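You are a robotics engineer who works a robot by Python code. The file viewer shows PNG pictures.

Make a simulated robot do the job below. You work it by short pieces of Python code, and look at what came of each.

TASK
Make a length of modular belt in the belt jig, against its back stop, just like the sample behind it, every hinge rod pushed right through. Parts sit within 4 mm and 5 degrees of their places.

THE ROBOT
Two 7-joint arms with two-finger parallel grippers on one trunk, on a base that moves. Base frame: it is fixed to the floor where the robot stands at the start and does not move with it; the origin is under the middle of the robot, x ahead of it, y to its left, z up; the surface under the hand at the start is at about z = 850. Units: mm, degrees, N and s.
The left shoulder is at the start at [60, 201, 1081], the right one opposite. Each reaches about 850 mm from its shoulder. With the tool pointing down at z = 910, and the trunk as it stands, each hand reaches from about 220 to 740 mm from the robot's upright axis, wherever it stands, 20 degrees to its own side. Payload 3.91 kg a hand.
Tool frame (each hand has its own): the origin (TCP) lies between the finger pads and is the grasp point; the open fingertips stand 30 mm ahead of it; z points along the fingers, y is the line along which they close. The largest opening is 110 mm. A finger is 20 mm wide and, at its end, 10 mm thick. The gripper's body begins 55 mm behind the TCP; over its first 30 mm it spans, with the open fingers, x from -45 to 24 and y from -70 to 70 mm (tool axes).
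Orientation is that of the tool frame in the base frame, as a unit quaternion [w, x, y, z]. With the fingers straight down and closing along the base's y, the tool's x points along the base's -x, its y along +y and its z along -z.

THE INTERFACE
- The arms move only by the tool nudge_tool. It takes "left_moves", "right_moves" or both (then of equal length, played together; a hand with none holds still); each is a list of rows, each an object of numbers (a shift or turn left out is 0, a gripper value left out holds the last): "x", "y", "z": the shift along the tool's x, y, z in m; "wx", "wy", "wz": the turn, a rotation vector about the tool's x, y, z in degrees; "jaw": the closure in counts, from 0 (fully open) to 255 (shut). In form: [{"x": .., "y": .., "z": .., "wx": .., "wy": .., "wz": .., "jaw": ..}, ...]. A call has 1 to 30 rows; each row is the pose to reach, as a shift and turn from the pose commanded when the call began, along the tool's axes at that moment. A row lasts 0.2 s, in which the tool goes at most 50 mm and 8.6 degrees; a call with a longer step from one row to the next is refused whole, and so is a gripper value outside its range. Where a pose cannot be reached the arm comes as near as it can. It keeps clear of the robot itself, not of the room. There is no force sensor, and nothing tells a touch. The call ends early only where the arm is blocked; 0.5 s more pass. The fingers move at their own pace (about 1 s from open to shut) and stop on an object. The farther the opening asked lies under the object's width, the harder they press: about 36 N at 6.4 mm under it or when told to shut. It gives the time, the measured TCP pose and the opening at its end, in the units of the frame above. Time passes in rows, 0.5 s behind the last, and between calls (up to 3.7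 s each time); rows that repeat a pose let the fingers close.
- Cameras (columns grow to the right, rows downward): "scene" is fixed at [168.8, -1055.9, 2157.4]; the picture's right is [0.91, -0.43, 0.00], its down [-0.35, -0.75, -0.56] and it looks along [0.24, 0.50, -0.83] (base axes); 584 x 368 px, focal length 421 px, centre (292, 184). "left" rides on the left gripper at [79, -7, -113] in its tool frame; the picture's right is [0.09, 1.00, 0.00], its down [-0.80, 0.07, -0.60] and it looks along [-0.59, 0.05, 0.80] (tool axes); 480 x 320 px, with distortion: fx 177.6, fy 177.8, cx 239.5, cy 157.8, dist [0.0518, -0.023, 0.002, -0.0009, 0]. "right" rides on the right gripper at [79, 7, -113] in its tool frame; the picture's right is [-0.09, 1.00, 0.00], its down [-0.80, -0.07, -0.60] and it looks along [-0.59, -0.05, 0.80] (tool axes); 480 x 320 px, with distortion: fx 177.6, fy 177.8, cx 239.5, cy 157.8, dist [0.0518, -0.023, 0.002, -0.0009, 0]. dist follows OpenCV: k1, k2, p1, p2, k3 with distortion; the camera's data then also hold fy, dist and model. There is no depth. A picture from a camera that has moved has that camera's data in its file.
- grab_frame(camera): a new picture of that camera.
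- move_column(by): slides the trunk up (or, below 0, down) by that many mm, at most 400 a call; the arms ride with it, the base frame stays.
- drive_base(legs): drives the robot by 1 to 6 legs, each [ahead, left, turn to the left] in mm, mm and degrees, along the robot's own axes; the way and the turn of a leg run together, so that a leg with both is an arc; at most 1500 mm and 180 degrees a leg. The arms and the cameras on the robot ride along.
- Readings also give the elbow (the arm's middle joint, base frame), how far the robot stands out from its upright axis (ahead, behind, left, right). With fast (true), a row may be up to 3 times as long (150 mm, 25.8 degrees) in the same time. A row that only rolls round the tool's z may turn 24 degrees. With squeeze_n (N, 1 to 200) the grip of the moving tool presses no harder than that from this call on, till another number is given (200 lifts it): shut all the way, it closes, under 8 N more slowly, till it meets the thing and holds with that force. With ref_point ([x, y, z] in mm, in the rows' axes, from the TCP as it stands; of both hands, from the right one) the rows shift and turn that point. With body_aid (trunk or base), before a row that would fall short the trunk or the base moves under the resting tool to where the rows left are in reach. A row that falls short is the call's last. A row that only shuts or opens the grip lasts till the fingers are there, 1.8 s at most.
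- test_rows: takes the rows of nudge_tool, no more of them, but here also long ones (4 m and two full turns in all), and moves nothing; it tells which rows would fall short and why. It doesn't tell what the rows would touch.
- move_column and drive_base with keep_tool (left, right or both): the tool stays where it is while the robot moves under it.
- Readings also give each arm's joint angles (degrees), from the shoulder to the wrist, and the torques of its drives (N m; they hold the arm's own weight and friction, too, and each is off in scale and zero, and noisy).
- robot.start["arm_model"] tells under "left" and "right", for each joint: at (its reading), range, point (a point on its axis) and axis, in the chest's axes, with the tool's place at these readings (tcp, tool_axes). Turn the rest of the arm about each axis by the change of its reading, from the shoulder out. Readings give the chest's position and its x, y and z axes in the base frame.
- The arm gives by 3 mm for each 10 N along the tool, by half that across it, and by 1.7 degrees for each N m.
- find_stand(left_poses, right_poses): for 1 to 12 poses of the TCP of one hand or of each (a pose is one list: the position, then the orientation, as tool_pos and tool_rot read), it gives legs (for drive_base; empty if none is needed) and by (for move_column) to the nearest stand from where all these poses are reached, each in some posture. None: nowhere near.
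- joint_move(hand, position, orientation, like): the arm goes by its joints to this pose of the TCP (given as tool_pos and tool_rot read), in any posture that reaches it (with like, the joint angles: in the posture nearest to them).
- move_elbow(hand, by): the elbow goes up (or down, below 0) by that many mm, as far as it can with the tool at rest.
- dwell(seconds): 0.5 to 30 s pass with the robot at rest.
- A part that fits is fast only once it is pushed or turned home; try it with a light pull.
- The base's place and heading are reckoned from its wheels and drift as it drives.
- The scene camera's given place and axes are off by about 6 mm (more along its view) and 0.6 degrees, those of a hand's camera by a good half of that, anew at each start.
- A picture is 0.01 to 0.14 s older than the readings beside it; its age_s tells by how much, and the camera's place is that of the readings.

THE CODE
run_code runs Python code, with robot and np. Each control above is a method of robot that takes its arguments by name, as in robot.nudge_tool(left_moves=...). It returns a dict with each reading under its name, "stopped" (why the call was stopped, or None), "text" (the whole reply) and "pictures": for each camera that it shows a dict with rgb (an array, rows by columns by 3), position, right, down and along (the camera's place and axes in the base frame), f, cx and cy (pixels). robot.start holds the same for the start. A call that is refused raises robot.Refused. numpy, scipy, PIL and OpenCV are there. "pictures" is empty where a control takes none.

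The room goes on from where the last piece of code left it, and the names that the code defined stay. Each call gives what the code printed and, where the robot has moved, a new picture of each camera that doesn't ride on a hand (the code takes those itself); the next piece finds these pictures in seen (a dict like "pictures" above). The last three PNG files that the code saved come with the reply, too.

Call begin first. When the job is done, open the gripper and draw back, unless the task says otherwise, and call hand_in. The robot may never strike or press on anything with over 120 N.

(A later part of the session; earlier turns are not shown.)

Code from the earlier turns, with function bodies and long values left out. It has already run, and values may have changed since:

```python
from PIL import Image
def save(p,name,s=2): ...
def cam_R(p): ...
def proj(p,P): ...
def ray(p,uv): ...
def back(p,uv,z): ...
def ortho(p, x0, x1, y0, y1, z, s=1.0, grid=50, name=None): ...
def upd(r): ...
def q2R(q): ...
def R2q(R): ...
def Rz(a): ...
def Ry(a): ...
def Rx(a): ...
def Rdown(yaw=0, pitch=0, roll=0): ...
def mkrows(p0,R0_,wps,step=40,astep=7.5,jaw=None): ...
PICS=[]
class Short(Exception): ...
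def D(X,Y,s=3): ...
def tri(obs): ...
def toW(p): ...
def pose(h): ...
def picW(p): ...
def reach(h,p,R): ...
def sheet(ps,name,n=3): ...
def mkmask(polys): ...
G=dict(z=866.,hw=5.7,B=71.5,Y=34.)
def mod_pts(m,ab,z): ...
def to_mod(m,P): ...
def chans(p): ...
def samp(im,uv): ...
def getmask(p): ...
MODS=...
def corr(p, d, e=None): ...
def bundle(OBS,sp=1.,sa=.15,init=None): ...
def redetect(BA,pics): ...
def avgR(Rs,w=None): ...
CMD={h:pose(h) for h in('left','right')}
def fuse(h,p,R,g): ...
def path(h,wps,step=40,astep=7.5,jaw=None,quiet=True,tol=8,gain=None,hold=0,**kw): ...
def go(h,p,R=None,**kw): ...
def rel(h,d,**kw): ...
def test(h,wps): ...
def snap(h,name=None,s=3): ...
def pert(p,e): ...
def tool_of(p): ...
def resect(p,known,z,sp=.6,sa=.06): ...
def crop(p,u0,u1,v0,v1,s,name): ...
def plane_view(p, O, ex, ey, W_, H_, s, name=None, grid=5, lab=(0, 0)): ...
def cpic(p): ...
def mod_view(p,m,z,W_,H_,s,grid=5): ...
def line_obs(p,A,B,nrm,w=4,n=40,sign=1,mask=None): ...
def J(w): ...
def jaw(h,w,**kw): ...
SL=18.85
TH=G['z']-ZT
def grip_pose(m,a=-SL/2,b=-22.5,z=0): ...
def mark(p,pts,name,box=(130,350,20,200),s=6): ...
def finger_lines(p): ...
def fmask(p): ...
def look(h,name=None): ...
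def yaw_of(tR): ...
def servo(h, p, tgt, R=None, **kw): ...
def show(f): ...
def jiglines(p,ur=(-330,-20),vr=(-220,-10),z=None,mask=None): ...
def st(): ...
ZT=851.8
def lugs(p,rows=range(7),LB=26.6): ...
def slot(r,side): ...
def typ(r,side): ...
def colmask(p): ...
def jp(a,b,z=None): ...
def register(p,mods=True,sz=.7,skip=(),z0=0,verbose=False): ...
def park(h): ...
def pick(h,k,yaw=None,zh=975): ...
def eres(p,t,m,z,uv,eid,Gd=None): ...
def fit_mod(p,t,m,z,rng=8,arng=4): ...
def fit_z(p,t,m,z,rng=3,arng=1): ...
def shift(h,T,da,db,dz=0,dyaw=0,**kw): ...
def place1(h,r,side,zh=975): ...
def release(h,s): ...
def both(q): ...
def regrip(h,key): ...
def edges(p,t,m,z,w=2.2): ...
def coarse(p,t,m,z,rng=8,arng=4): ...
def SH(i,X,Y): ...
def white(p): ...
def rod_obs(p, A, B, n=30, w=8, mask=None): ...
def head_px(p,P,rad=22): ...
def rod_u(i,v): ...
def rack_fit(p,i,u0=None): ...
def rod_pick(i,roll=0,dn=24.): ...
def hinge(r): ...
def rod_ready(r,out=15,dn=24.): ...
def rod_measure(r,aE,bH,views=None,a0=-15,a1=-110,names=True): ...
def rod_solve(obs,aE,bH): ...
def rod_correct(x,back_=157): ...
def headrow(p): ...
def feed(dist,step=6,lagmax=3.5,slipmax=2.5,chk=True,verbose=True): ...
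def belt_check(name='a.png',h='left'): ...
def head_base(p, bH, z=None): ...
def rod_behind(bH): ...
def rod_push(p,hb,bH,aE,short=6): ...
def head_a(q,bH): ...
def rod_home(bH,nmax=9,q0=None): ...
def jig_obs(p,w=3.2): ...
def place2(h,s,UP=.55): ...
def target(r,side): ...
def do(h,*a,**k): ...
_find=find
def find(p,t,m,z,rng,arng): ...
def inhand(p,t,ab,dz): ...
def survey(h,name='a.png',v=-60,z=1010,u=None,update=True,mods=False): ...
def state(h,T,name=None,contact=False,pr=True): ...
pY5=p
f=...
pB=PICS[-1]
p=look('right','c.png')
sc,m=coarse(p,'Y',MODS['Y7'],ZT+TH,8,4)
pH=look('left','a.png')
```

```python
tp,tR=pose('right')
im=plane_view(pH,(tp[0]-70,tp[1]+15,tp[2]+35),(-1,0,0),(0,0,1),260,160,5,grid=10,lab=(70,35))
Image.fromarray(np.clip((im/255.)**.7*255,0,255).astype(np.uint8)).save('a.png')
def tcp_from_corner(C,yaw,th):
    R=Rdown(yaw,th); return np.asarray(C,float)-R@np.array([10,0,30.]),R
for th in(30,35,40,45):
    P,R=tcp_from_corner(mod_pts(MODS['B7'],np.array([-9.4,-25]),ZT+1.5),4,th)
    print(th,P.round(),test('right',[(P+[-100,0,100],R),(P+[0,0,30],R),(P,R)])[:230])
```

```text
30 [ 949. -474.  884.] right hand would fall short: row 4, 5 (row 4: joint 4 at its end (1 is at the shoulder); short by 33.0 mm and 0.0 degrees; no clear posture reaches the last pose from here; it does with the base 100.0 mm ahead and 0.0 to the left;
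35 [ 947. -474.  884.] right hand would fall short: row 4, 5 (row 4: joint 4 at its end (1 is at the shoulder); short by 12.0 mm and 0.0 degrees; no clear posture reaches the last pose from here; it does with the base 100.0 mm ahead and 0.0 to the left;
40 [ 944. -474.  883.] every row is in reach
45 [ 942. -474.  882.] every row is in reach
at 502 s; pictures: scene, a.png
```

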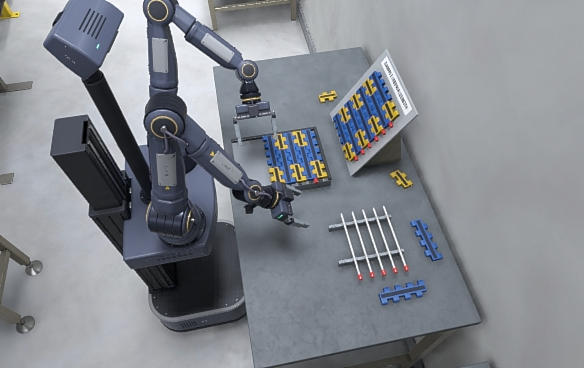

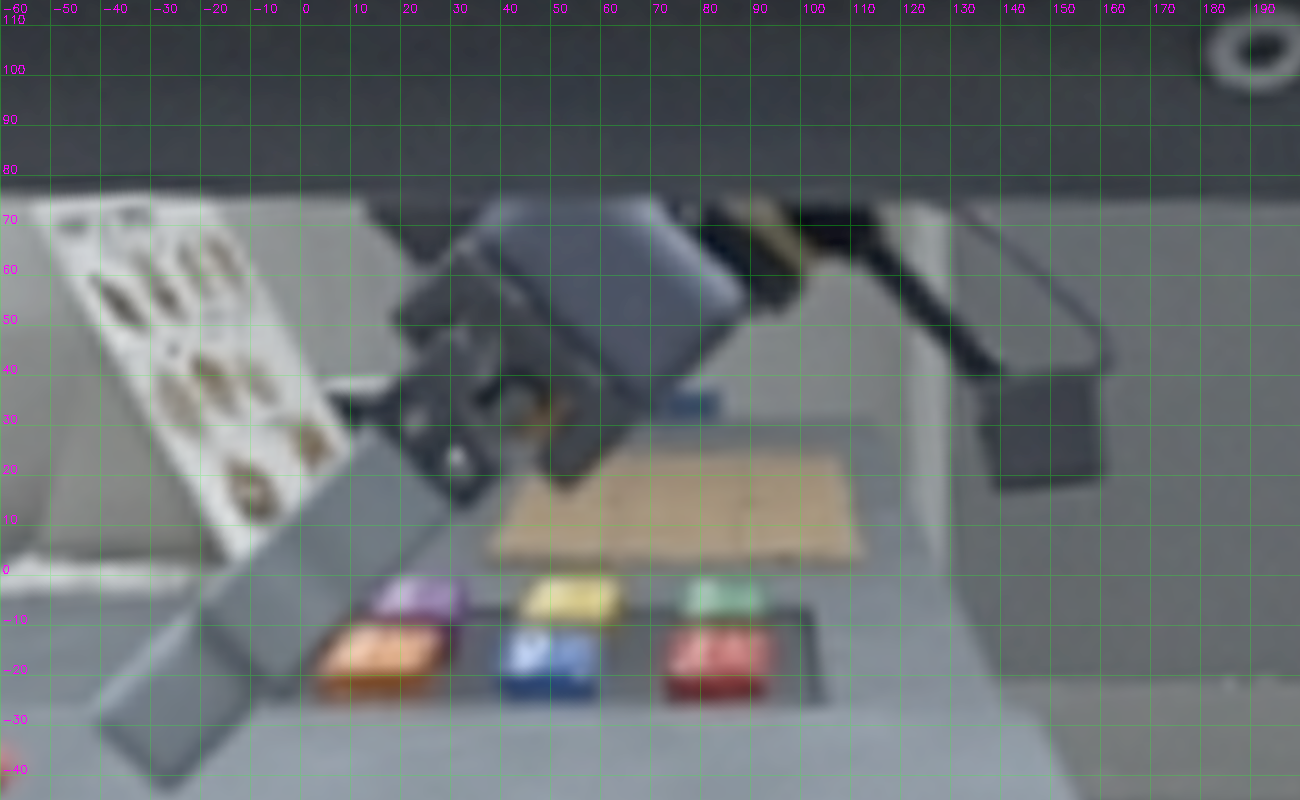

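```python
park('right'); go('left',[560,150,1060],Rdown(0,10))
def across_pose(m,yaw,th,hz=1.3):
    R=Rdown(yaw,th); t=np.tan(np.radians(th)); hh=6.3-hz
    c=(min(hh/t,20*np.cos(np.radians(th)))-hh*t)/2
    C=np.array([m[0],m[1],ZT+hz])-Rz(yaw)@np.array([c,0,0])
    return C-R@np.array([10,0,30.]),R
m=MODS['Y5']
for th in(15,20,25):
    P,R=across_pose(m,m[2]-90,th); print(th,P.round(),test('left',[(P-R[:,2]*70,R),(P+[0,0,25],R),(P,R)])[:120])
```

```text
15 [810. 251. 885.] every row is in reach
20 [810. 251. 885.] every row is in reach
25 [809. 251. 885.] every row is in reach
at 507 s; pictures: scene
```

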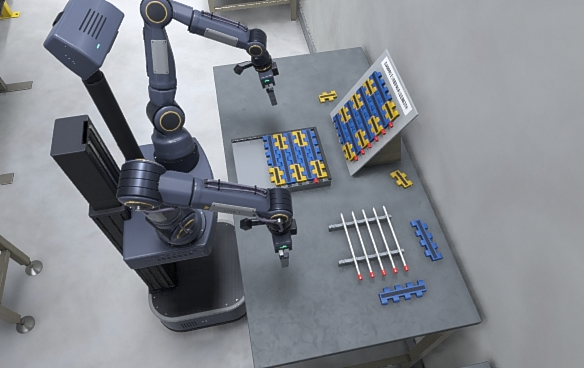

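```python
def across_pick(h,k,th,yaw_off=-90):
    t=k[0]; m=MODS[k].copy(); z=ZT+TH
    P,R=across_pose(m,m[2]+yaw_off,th)
    go(h,P-R[:,2]*75+[0,0,10],R,jaw=J(64))
    p=look(h); f=_find(p,t,m,z,8,3); m=f['m']; print('seen',m.round(1),f['n'])
    P,R=across_pose(m,m[2]+yaw_off,th)
    servo(h,p,P+[0,0,24],R,step=20)
    p=look(h); f=_find(p,t,m,z,4,2); m=f['m']; P,R=across_pose(m,m[2]+yaw_off,th); print('seen',m.round(1),f['n'],(tool_of(p)[0]-P).round(1))
    servo(h,p,P+[0,0,.5],R,step=10)
    p=look(h); print('off',(tool_of(p)[0]-P).round(1),(p['tp']-P).round(1))
    w=jaw(h,0); print('width',w)
    if not 47<w<52: raise Short('width')
    z0=CMD[h][0][2]
    rel(h,(-8,0,14),step=7,gain=0); look(h,'a.png')
    return z0,m
z0,m=across_pick('left','Y5',17)
```

```text
seen [817.1 251.9  92.9] [31 31  7  5  0]
seen [816.6 252.1  92.6] [31 31  7  7  0] [ 0.6  2.  23.7]
off [1.2 1.4 1.6] [1.4 0.7 2.1]
width 50.7
at 514 s; pictures: scene, a.png
```

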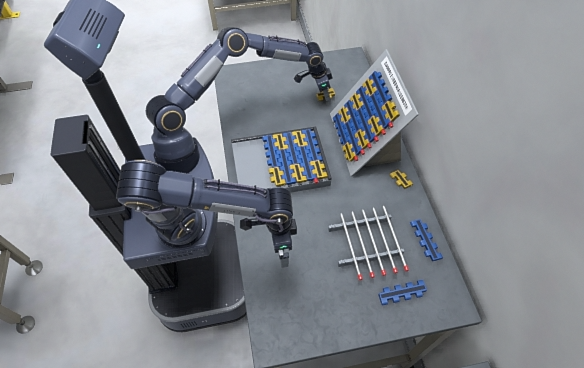

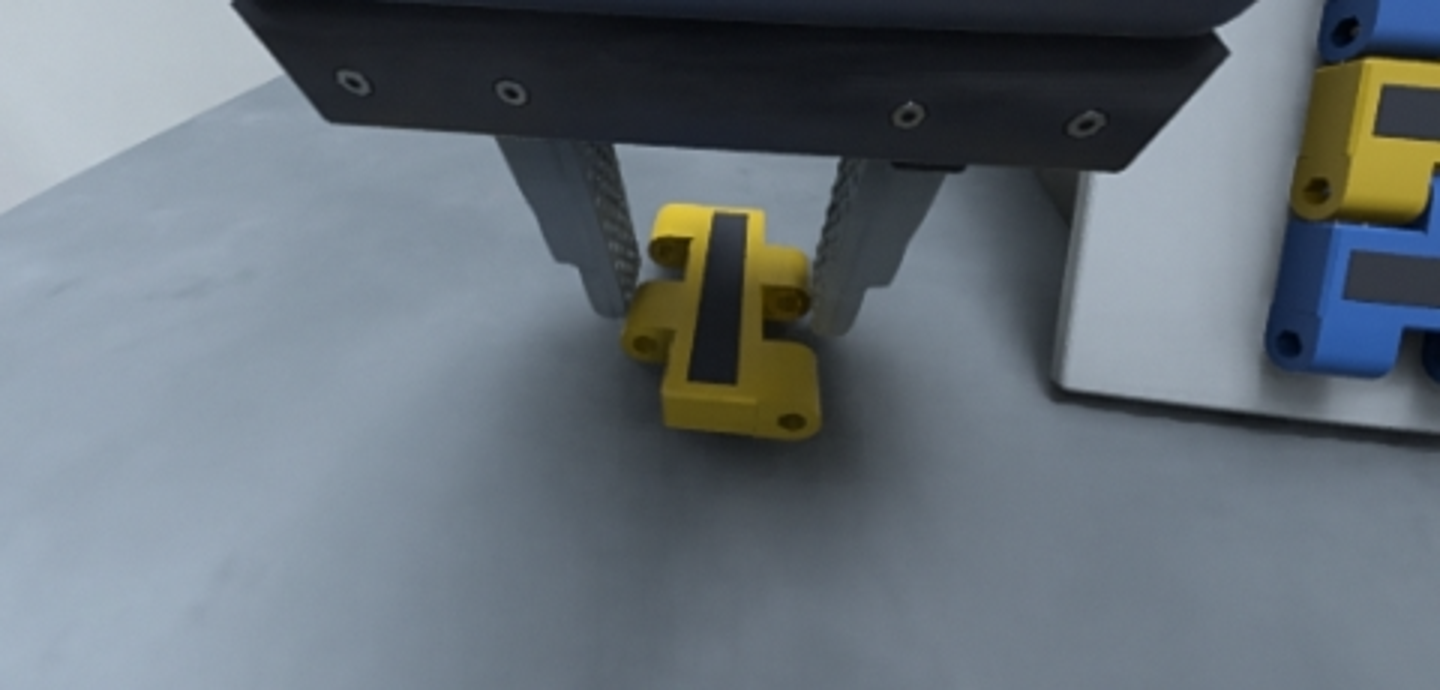

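```python
def stage(h,k,m,z0,dest,dyaw,wopen,lift=0):
    c,cR=CMD[h]; ctr=np.r_[m[:2],0]
    off=HOFF[h]
    R=Rz(dyaw)@cR; P=np.r_[dest,0]+Rz(dyaw)@off; P[2]=c[2]
    go(h,P,R,step=20,astep=5)
    # come down by the reading
    dz=pose(h)[0][2]-CMD[h][0][2]
    go(h,[CMD[h][0][0],CMD[h][0][1],ZG[h]-dz*.7+2.5],step=7,gain=0)
    rel(h,(0,0,ZG[h]-pose(h)[0][2]-.6))
    print('set down at',pose(h)[0].round(1),ZG[h])
    jaw(h,wopen); rel(h,-R[:,2]*12+[0,0,12],step=12); rel(h,(0,0,50),step=25)
    MODS[k]=np.r_[dest,m[2]+dyaw]
HOFF={};ZG={}
HOFF['left']=(PICS[-2]['tp']-np.r_[m[:2],0])*[1,1,0]; ZG['left']=PICS[-2]['tp'][2]; print(HOFF,ZG)
stage('left','Y5',m,z0,[600,250],-40,66)
q=do('left','Y5',5,'L')
```

```text
{'left': array([-5.22953983,  0.43463102,  0.        ])} {'left': np.float64(886.8)}
set down at [596.8 257.3 885.4] 886.8
Y5 seen [601.7 253.   53. ] [18 31  3  2  0] moved [1.7 3.  0.4]
  at grip [ -9.9 -21.9] 883.7 -0.14
  held w 16.7 ab [ -8.96 -21.93] [ -8.8  -21.89] dy -0.53 dz 19.34 [7 6 0 0 7]
target (5, 'L') [0.75 0.17]
   a 1.85 b -17.40 up 19.48 yaw 0.25 sd [0.4 0.4 0.3] chi 3 c-t [-1.4 -2.  -1.4]
   a -2.27 b -18.78 up 19.57 yaw -0.25 sd [0.4 0.4 0.3] chi 10 c-t [-1.7 -1.5 -1.5]
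   a -2.53 b -17.88 up 2.23 yaw 0.18 sd [0.4 0.3 0.3] chi 7 c-t [-2.9 -0.3 -1.2]
   a -2.33 b -17.96 up 0.00 yaw 0.11 sd [0.4 0.3 0.3] chi 4 c-t [-2.6  0.1 -2.8]
   a -2.31 b -17.84 up -0.08 yaw 0.07 sd [0.4 0.3 0.3] chi 3 c-t [-2.8  0.1 -1.9]
   a -1.65 b -17.66 up -0.06 yaw 0.10 sd [0.4 0.3 0.3] chi 6 c-t [-3.  -0.5 -1. ]
   a -1.28 b -17.59 up 0.04 yaw 0.13 sd [0.4 0.3 0.3] chi 6 c-t [-3.1 -0.8 -0.2]
   a -1.08 b -18.47 up 0.82 yaw 0.14 sd [0.4 0.3 0.3] chi 5 c-t [-2.2 -1.  -0.1]
   a -0.71 b -14.72 up 1.47 yaw 0.13 sd [0.4 0.3 0.3] chi 3 c-t [-1.7 -0.9 -0.7]
   a -0.08 b -14.54 up 1.47 yaw 0.16 sd [0.4 0.3 0.3] chi 7 c-t [-1.9 -1.1 -1.3]
   a 0.20 b -9.43 up 0.67 yaw 0.09 sd [0.4 0.3 0.3] chi 5 c-t [-2.4 -1.5 -1. ]
   a 0.27 b -5.73 up 0.02 yaw 0.16 sd [0.4 0.3 0.2] chi 9 c-t [-1.8 -1.5 -0.4]
   a 0.37 b -1.26 up 0.34 yaw 0.18 sd [0.4 0.3 0.3] chi 6 c-t [-1.6 -1.7 -0.4]
   a 0.39 b -0.94 up -0.03 yaw 0.28 sd [0.4 0.3 0.3] chi 6 c-t [-1.  -1.9  0. ]
   a 0.29 b -0.23 up -0.11 yaw 0.19 sd [0.5 0.3 0.3] chi 5 c-t [-0.9 -2.   0.4]
survey e [ 1.11  1.2  -1.17  0.01  0.    0.04] [0.45 0.41 0.25] (6, []) 3.0
   (2, 'L') off slot [0.59 0.64] yaw -0.21 change [ 0.03 -0.09]
   (4, 'R') off slot [ 0.63 -0.12] yaw -0.03 change [ 0.11 -0.16]
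   (5, 'L') off slot [ 0.68 -0.41] yaw 0.16 change [-0.36 -0.35]
at 544 s; pictures: scene, held.png, a.png
```

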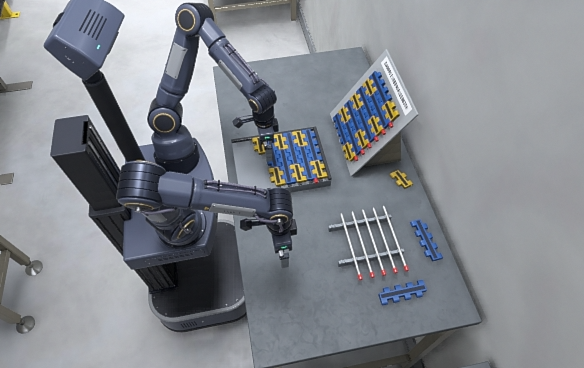

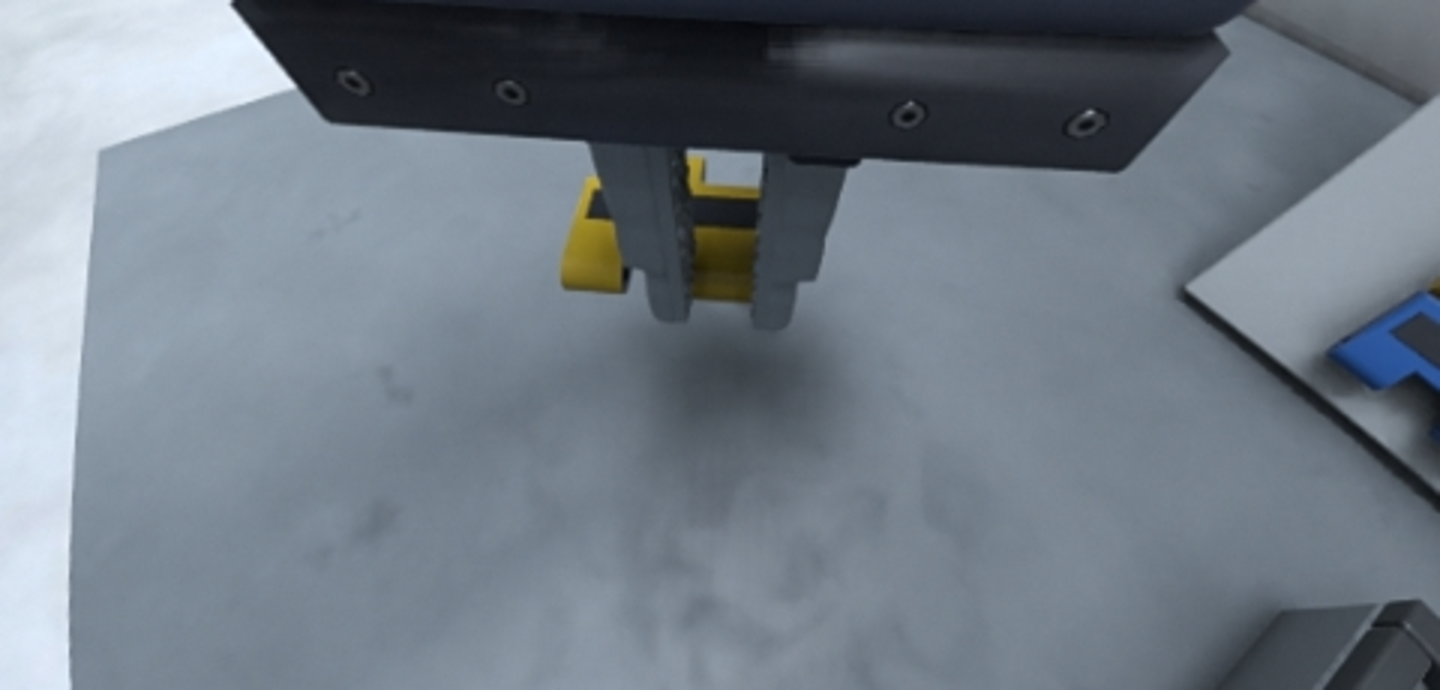

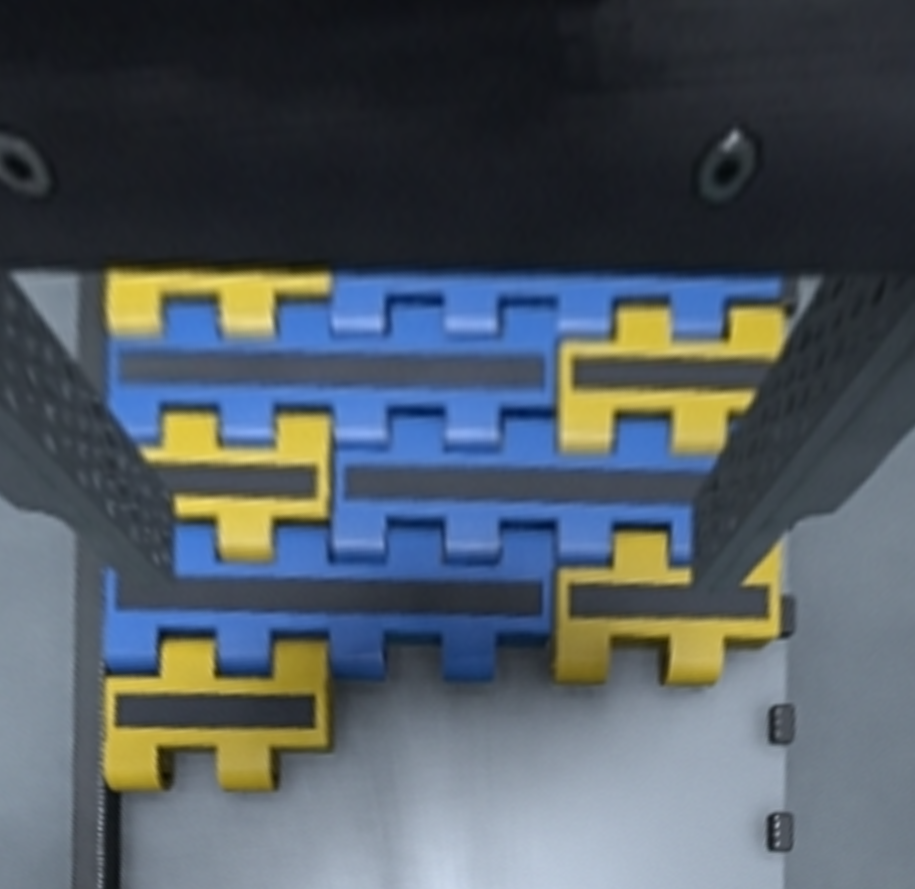

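```python
park('left')
MODS['B6'][2]=90.33; m=MODS['B6']
go('right',[640,-600,1020],Rdown(0,20))
for th in(20,25,30):
    P,R=across_pose(m,m[2]-90,th); print(th,P.round(),test('right',[(P-R[:,2]*75+[0,0,10],R),(P+[0,0,25],R),(P,R)])[:120])
```

```text
20 [ 832. -618.  885.] every row is in reach
25 [ 831. -618.  885.] every row is in reach
30 [ 829. -618.  884.] every row is in reach
at 549 s; pictures: scene
```

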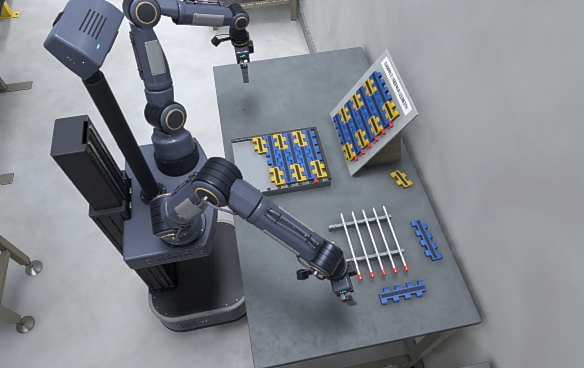

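```python
z0,m=across_pick('right','B6',22)
HOFF['right']=(PICS[-2]['tp']-np.r_[m[:2],0])*[1,1,0]; ZG['right']=PICS[-2]['tp'][2]; print(HOFF,ZG)
```

```text
seen [ 838.  -618.5   90.5] [69 69  7  3  0]
seen [ 837.8 -618.9   90.4] [69 69  7  5  0] [-0.9  0.5 24.5]
off [-1.6 -0.4  1.8] [-1.8 -0.8  1.7]
width 38.7
Traceback (most recent call last):
  File "code79", line 2, in <module>
    z0,m=across_pick('right','B6',22)
         ~~~~~~~~~~~^^^^^^^^^^^^^^^^^
  File "code76", line 13, in across_pick
    if not 47<w<52: raise Short('width')
                    ^^^^^^^^^^^^^^^^^^^^
Short: width
at 554 s; pictures: scene
```

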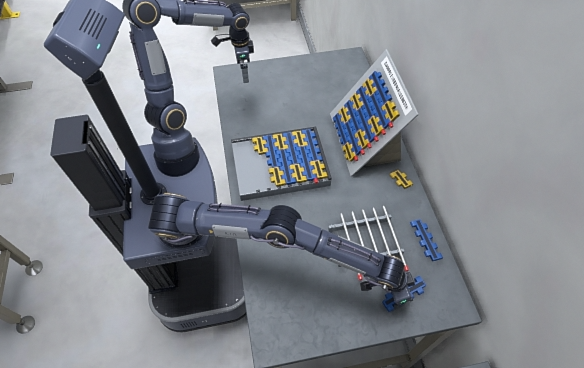

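```python
p=look('right','a.png'); print(pose('right')[0],CMD['right'][0])
```

```text
[ 830.61172971 -619.34927502  889.8       ] [ 831.46514014 -620.14416508  884.4614821 ]
at 554 s; pictures: a.png
```

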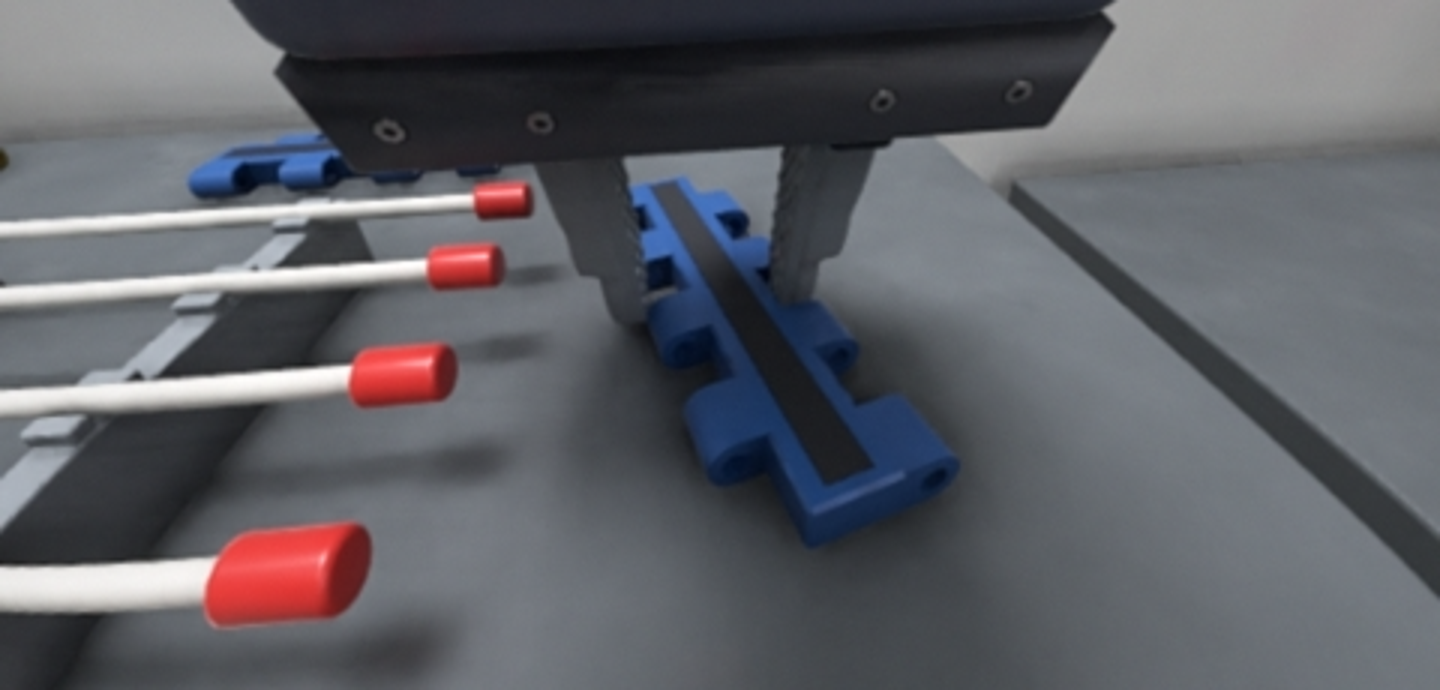

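```python
jaw('right',50); jaw('right',66)
rel('right',(-6,0,32),step=12)
p=look('right','a.png'); sc,m1=coarse(p,'B',m+[0,0,10],ZT+TH,10,12); f=_find(p,'B',m1,ZT+TH,3,2); print(f['m'],f['n'],f.get('mz'),f['rms']); MODS['B6']=f['m']
```

```text
[ 842.63995639 -633.84109995  106.19319758] [69 69  7  3  0] [ 842.94347827 -633.92109547  106.19371269  864.19002684] 0.21157173778030325
at 557 s; pictures: scene, a.png
```

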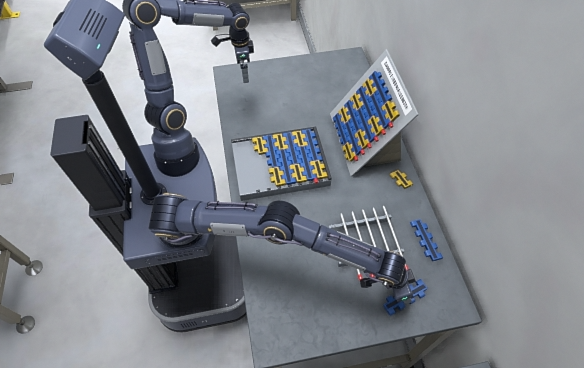

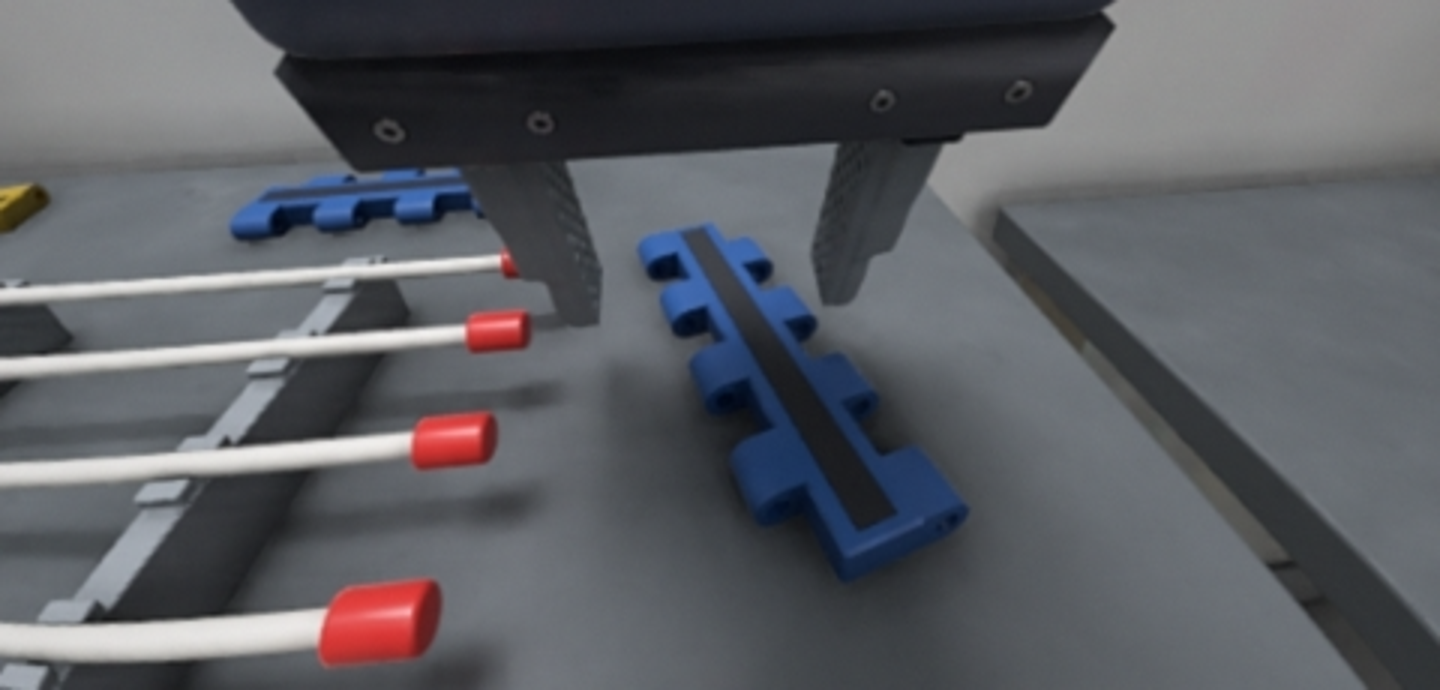

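```python
def knuckle_pose(m,a,th,hz=1.5):
    r=np.radians(th); bc=max(-12.6-20*np.cos(r),-11.3-(13.8-hz)/np.tan(r))
    R=Rdown(m[2],th); return mod_pts(m,np.array([a,bc]),ZT+hz)-R@np.array([10,0,30.])-R[:,1]*.5,R
def seeit(p,t,m,rng,arng):
    sc,m1=coarse(p,t,m,ZT+TH,rng,arng); f=fit_mod(p,t,m1,ZT+TH,0)
    if f is not None and max(f['n'][2:])>=3 and min(f['n'][:2])>=12: return f['m'],f['n']
    return m1,None
def outline(m,t):
    hl=G[t]+3.4; n=int(round(hl*2/SL/2)); pts=[]
    for i in range(n):
        a0=hl+.6-2*SL*i; pts+=[(a0-.6,-11.3),(a0-.6,-19),(a0-SL+.6,-19),(a0-SL+.6,-11.3)]
    pts+=[(-hl,-11.3),(-hl,11.3),(hl,11.3),(hl,-11.3)]
    return mod_pts(m,np.array(pts),ZT+TH)
def lean_to(h,k,yaw,a,th,pre=None):
    t=k[0]; m=MODS[k].copy(); m[2]+=180*round((yaw-m[2])/180)
    P,R=knuckle_pose(m,a,th); pre=np.array(pre) if pre is not None else -R[:,2]*30+[0,0,30]
    ok=test(h,[(P+pre,R),(P+[0,0,18]-R[:,2]*6,R),(P,R)]); print(ok)
    if not ok.startswith('every'): raise Short('reach')
    go(h,P+pre,R,jaw=J(27),step=25)
    p=look(h); m2,n=seeit(p,t,m,4,2); print('seen',m2.round(1),n)
    mark(p,[outline(m2,t)],'b.png'); return p,m2,a,th
go('right',[740,-600,1000],Rdown(-20,22),step=25)
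p,m,a,th=lean_to('right','B6',-74,-2.5*SL,22)
```

```text
every row is in reach
seen [ 842.3 -635.7  -73.7] [56 69  7  5  0]
at 560 s; pictures: scene, b.png
```

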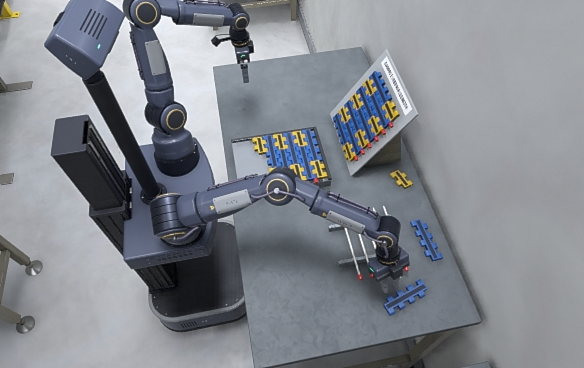

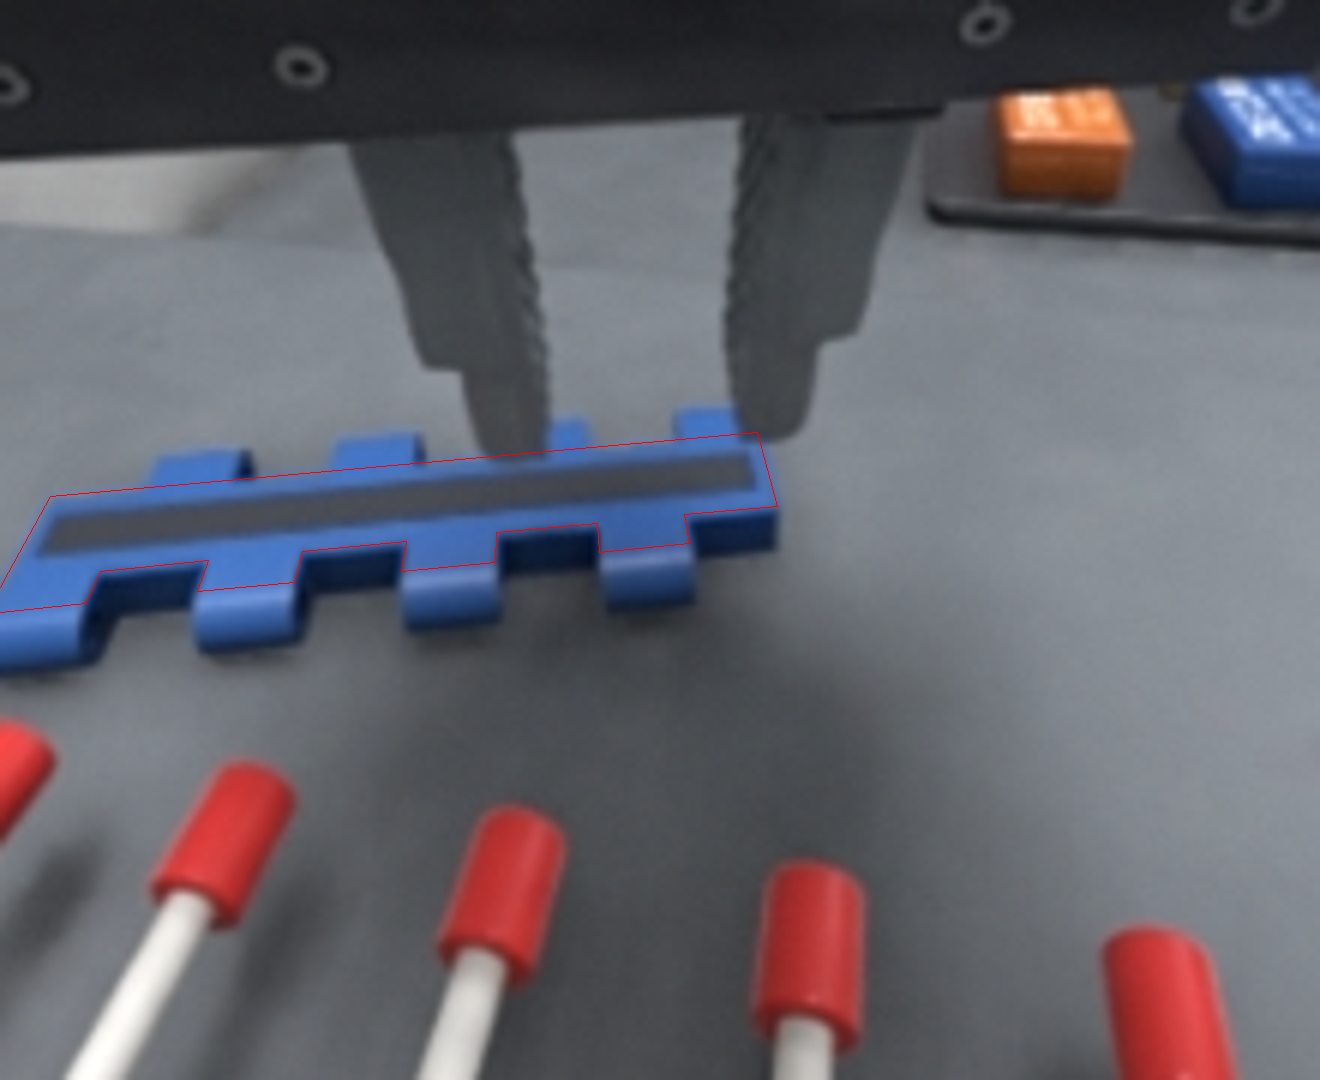

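```python
def lean_down(h,t,p,m,a,th):
    P,R=knuckle_pose(m,a,th)
    servo(h,p,P+[0,0,16]-R[:,2]*4,R,step=15)
    p=look(h); m2,n=seeit(p,t,m,3,1); print('seen',m2.round(1),n)
    if n is not None: m=m2
    P,R=knuckle_pose(m,a,th); servo(h,p,P+[0,0,1],R,step=8)
    for i in range(4):
        p=look(h); m2,n=seeit(p,t,m,2,0)
        if n is not None and t=='B': m=m2
        P,R=knuckle_pose(m,a,th); d=P-tool_of(p)[0]; dl=Rz(m[2]).T@d; print('off',dl.round(1),n)
        if abs(dl[0])<.9 and abs(dl[1])<1.5 and abs(dl[2])<.7: break
        rel(h,np.clip(d,-3,3)*.8)
    mark(p,[outline(m,t)]+finger_lines(p),'b.png'); return p,m
p,m=lean_down('right','B',p,m,a,th)
```

```text
seen [ 843.1 -636.4  -73.8] [47 49  7  0  0]
off [-0.4  0.5 -2.6] [46 46  6  0  0]
off [-2.1 -1.2  0.6] [45 46  7  0  0]
off [ 1.3 -0.  -0.9] [45 46  6  0  0]
off [ 0.3 -0.1 -0.8] [45 47  7  0  0]
at 564 s; pictures: scene, b.png
```

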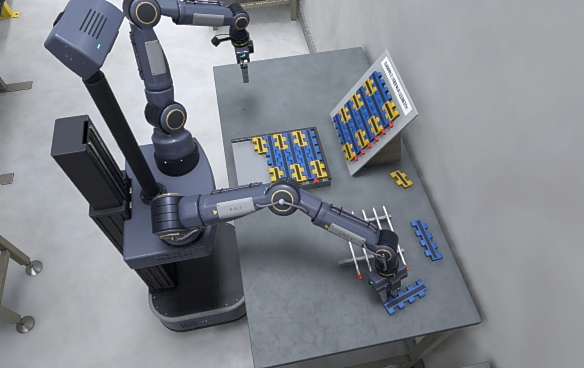

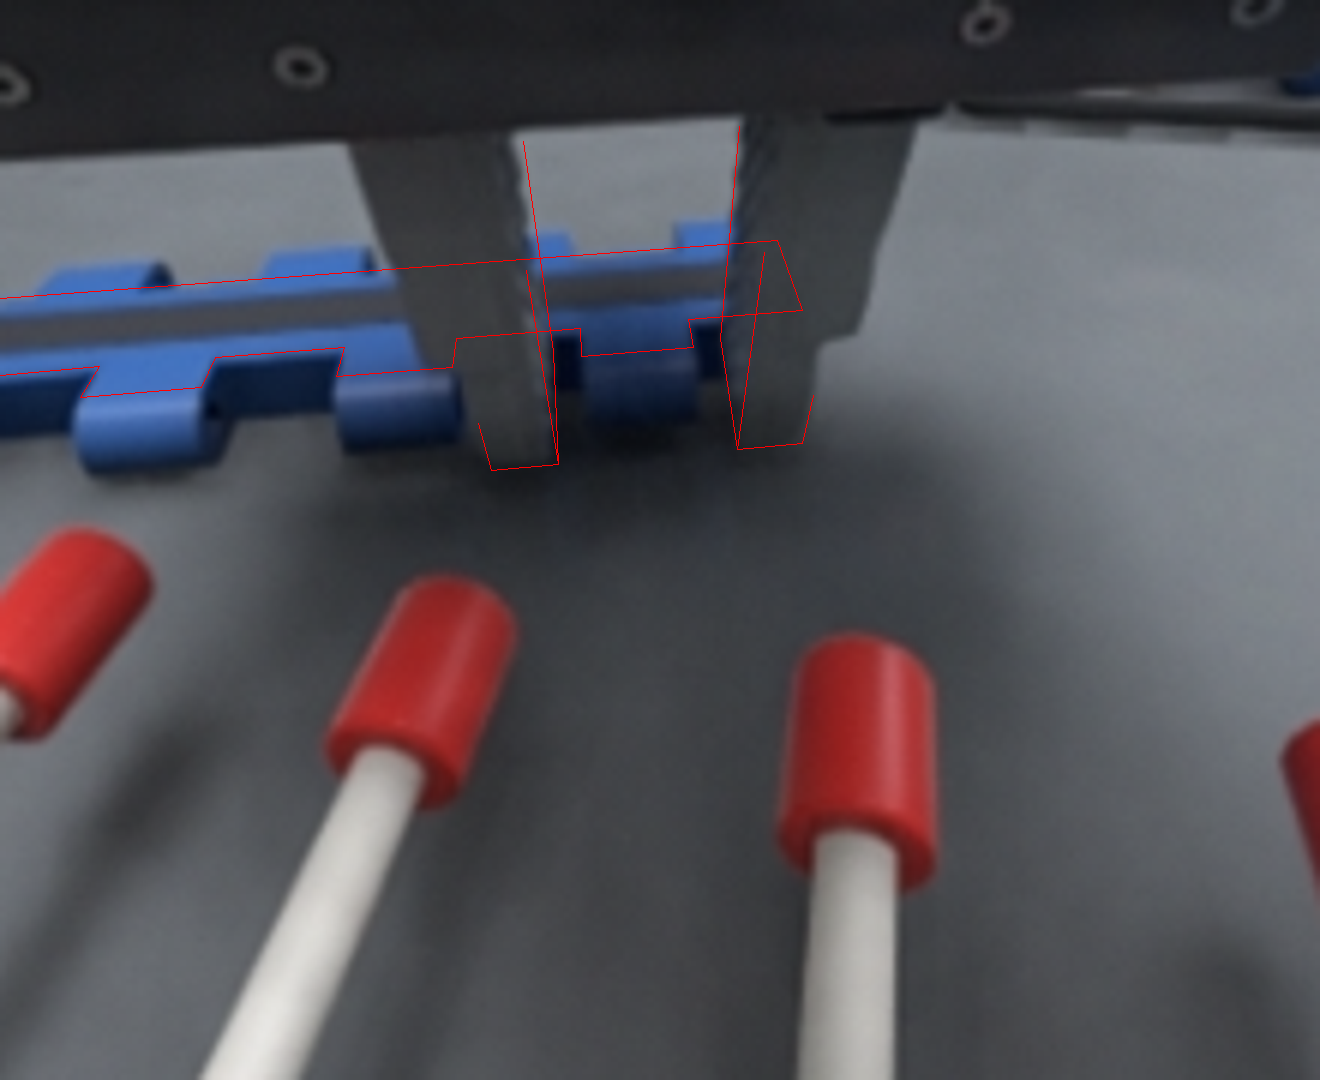

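```python
def lean_grip(h,m,up=8):
    w=jaw(h,0); print('width',w)
    if not 15.5<w<18.8: raise Short('width')
    p0=look(h); HOFF[h]=(p0['tp']-np.r_[m[:2],0])*[1,1,0]; ZG[h]=p0['tp'][2]
    rel(h,(0,0,up),step=5); p1=look(h)
    a=np.rot90(p0['rgb'][40:190,60:420],2); b=np.rot90(p1['rgb'][40:190,60:420],2)
    Image.fromarray(np.vstack([a,b])).resize((1440,1200),Image.BICUBIC).save('a.png')
lean_grip('right',m)
```

```text
width 16.9
at 566 s; pictures: scene, a.png
```

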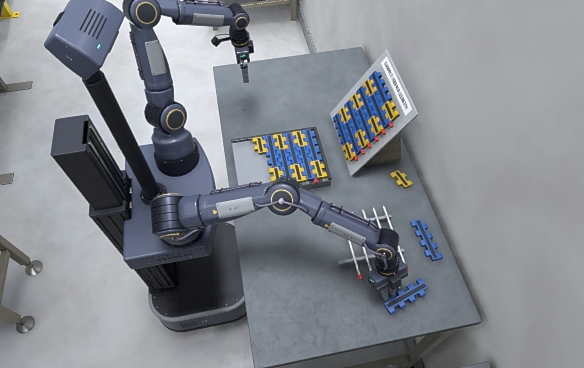

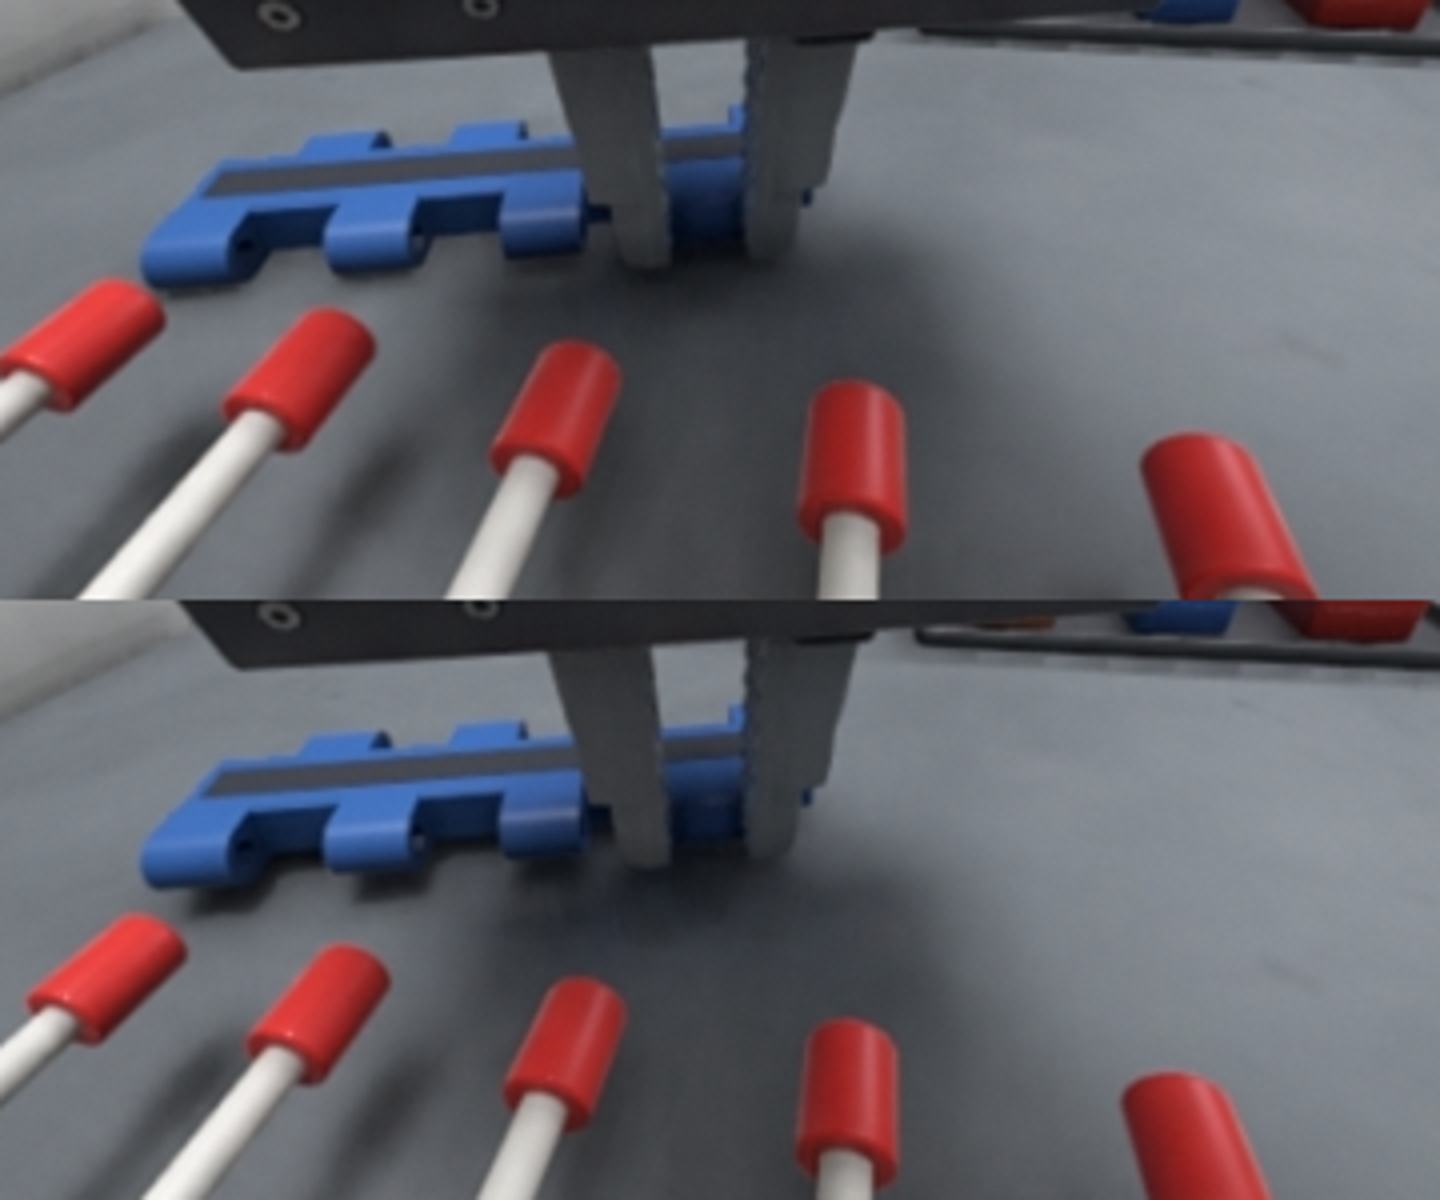

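```python
rel('right',(-260,-5,8),step=20)
stage('right','B6',m,0,[560,-570],30,27)
q=do('right','B6',5,'R')
```

```text
set down at [ 502.6 -582.9  883. ] 884.0
B6 seen [ 559.6 -571.2  -43.7] [45 69  7  7  0] moved [-0.4 -1.2  0.2]
  at grip [ -8.8 -23.3] 882.7 -0.18
  held w 16.6 ab [ -9.89 -22.01] [ -9.96 -21.91] dy -0.23 dz 19.2 [28 34  7  7  0]
target (5, 'R') [ 0.64 -0.09]
   a 2.43 b -27.30 up 15.07 yaw -0.42 sd [0.3 0.4 0.2] chi 8 c-t [-0.9 -1.   1.5]
   a 1.05 b -29.14 up 14.99 yaw 0.12 sd [0.3 0.4 0.2] chi 8 c-t [-0.8 -1.1  1.6]
   a 0.38 b -29.45 up 3.08 yaw 0.13 sd [0.3 0.4 0.2] chi 8 c-t [-0.4 -0.5  1. ]
   a 0.62 b -30.85 up -0.21 yaw 0.34 sd [0.3 0.4 0.2] chi 9 c-t [ 1.1 -0.6 -0.5]
   a 0.49 b -30.72 up -0.22 yaw 0.33 sd [0.3 0.4 0.2] chi 7 c-t [ 1.  -0.4  0.4]
   a 0.53 b -30.13 up -0.04 yaw 0.33 sd [0.3 0.4 0.2] chi 7 c-t [ 0.4 -0.4  1.1]
   a -0.17 b -30.45 up 1.52 yaw 0.28 sd [0.3 0.4 0.2] chi 8 c-t [0.7 0.3 0.5]
   a 0.47 b -22.67 up 1.22 yaw 0.26 sd [0.3 0.3 0.2] chi 8 c-t [-0.6 -0.3  0.2]
   a 0.47 b -22.85 up 1.15 yaw 0.29 sd [0.3 0.3 0.2] chi 9 c-t [-0.5 -0.6 -0.1]
   a 0.24 b -23.26 up -0.15 yaw -0.17 sd [0.3 0.3 0.2] chi 6 c-t [-0.1 -0.9  0.8]
   a -0.25 b -20.14 up 0.14 yaw -0.18 sd [0.3 0.3 0.2] chi 5 c-t [ 1.1 -0.5  0.9]
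   a -0.24 b -13.94 up 1.03 yaw -0.23 sd [0.3 0.3 0.2] chi 8 c-t [ 0.8 -0.3  0.3]
   a -1.06 b -10.13 up 0.17 yaw -0.24 sd [0.3 0.3 0.2] chi 7 c-t [0.9 0.5 0.9]
   a 0.20 b -9.86 up 0.52 yaw -0.19 sd [0.3 0.3 0.2] chi 10 c-t [0.7 0.  0.7]
   a 0.40 b -5.39 up 0.88 yaw -0.17 sd [0.3 0.3 0.2] chi 9 c-t [ 1.2 -0.3  0.4]
   a 0.00 b -0.65 up -0.01 yaw -0.10 sd [0.3 0.3 0.2] chi 6 c-t [ 0.5 -0.   1.1]
   a -0.17 b -0.60 up 0.01 yaw -0.14 sd [0.3 0.3 0.2] chi 7 c-t [1.  0.1 1.4]
   a -0.12 b -0.03 up 0.26 yaw -0.14 sd [0.3 0.3 0.2] chi 9 c-t [0.9 0.2 1.4]
survey e [-0.89  0.38 -1.7   0.    0.01  0.  ] [0.5  0.42 0.26] (5, []) 4.7
   (4, 'L') off slot [0.86 0.72] yaw -0.3 change [ 0.14 -0.06]
   (5, 'L') off slot [ 0.64 -0.45] yaw 0.24 change [-0.04 -0.04]
   (5, 'R') off slot [ 0.29 -0.04] yaw -0.01 change [-0.23  0.08]
at 599 s; pictures: scene, held.png, a.png
```

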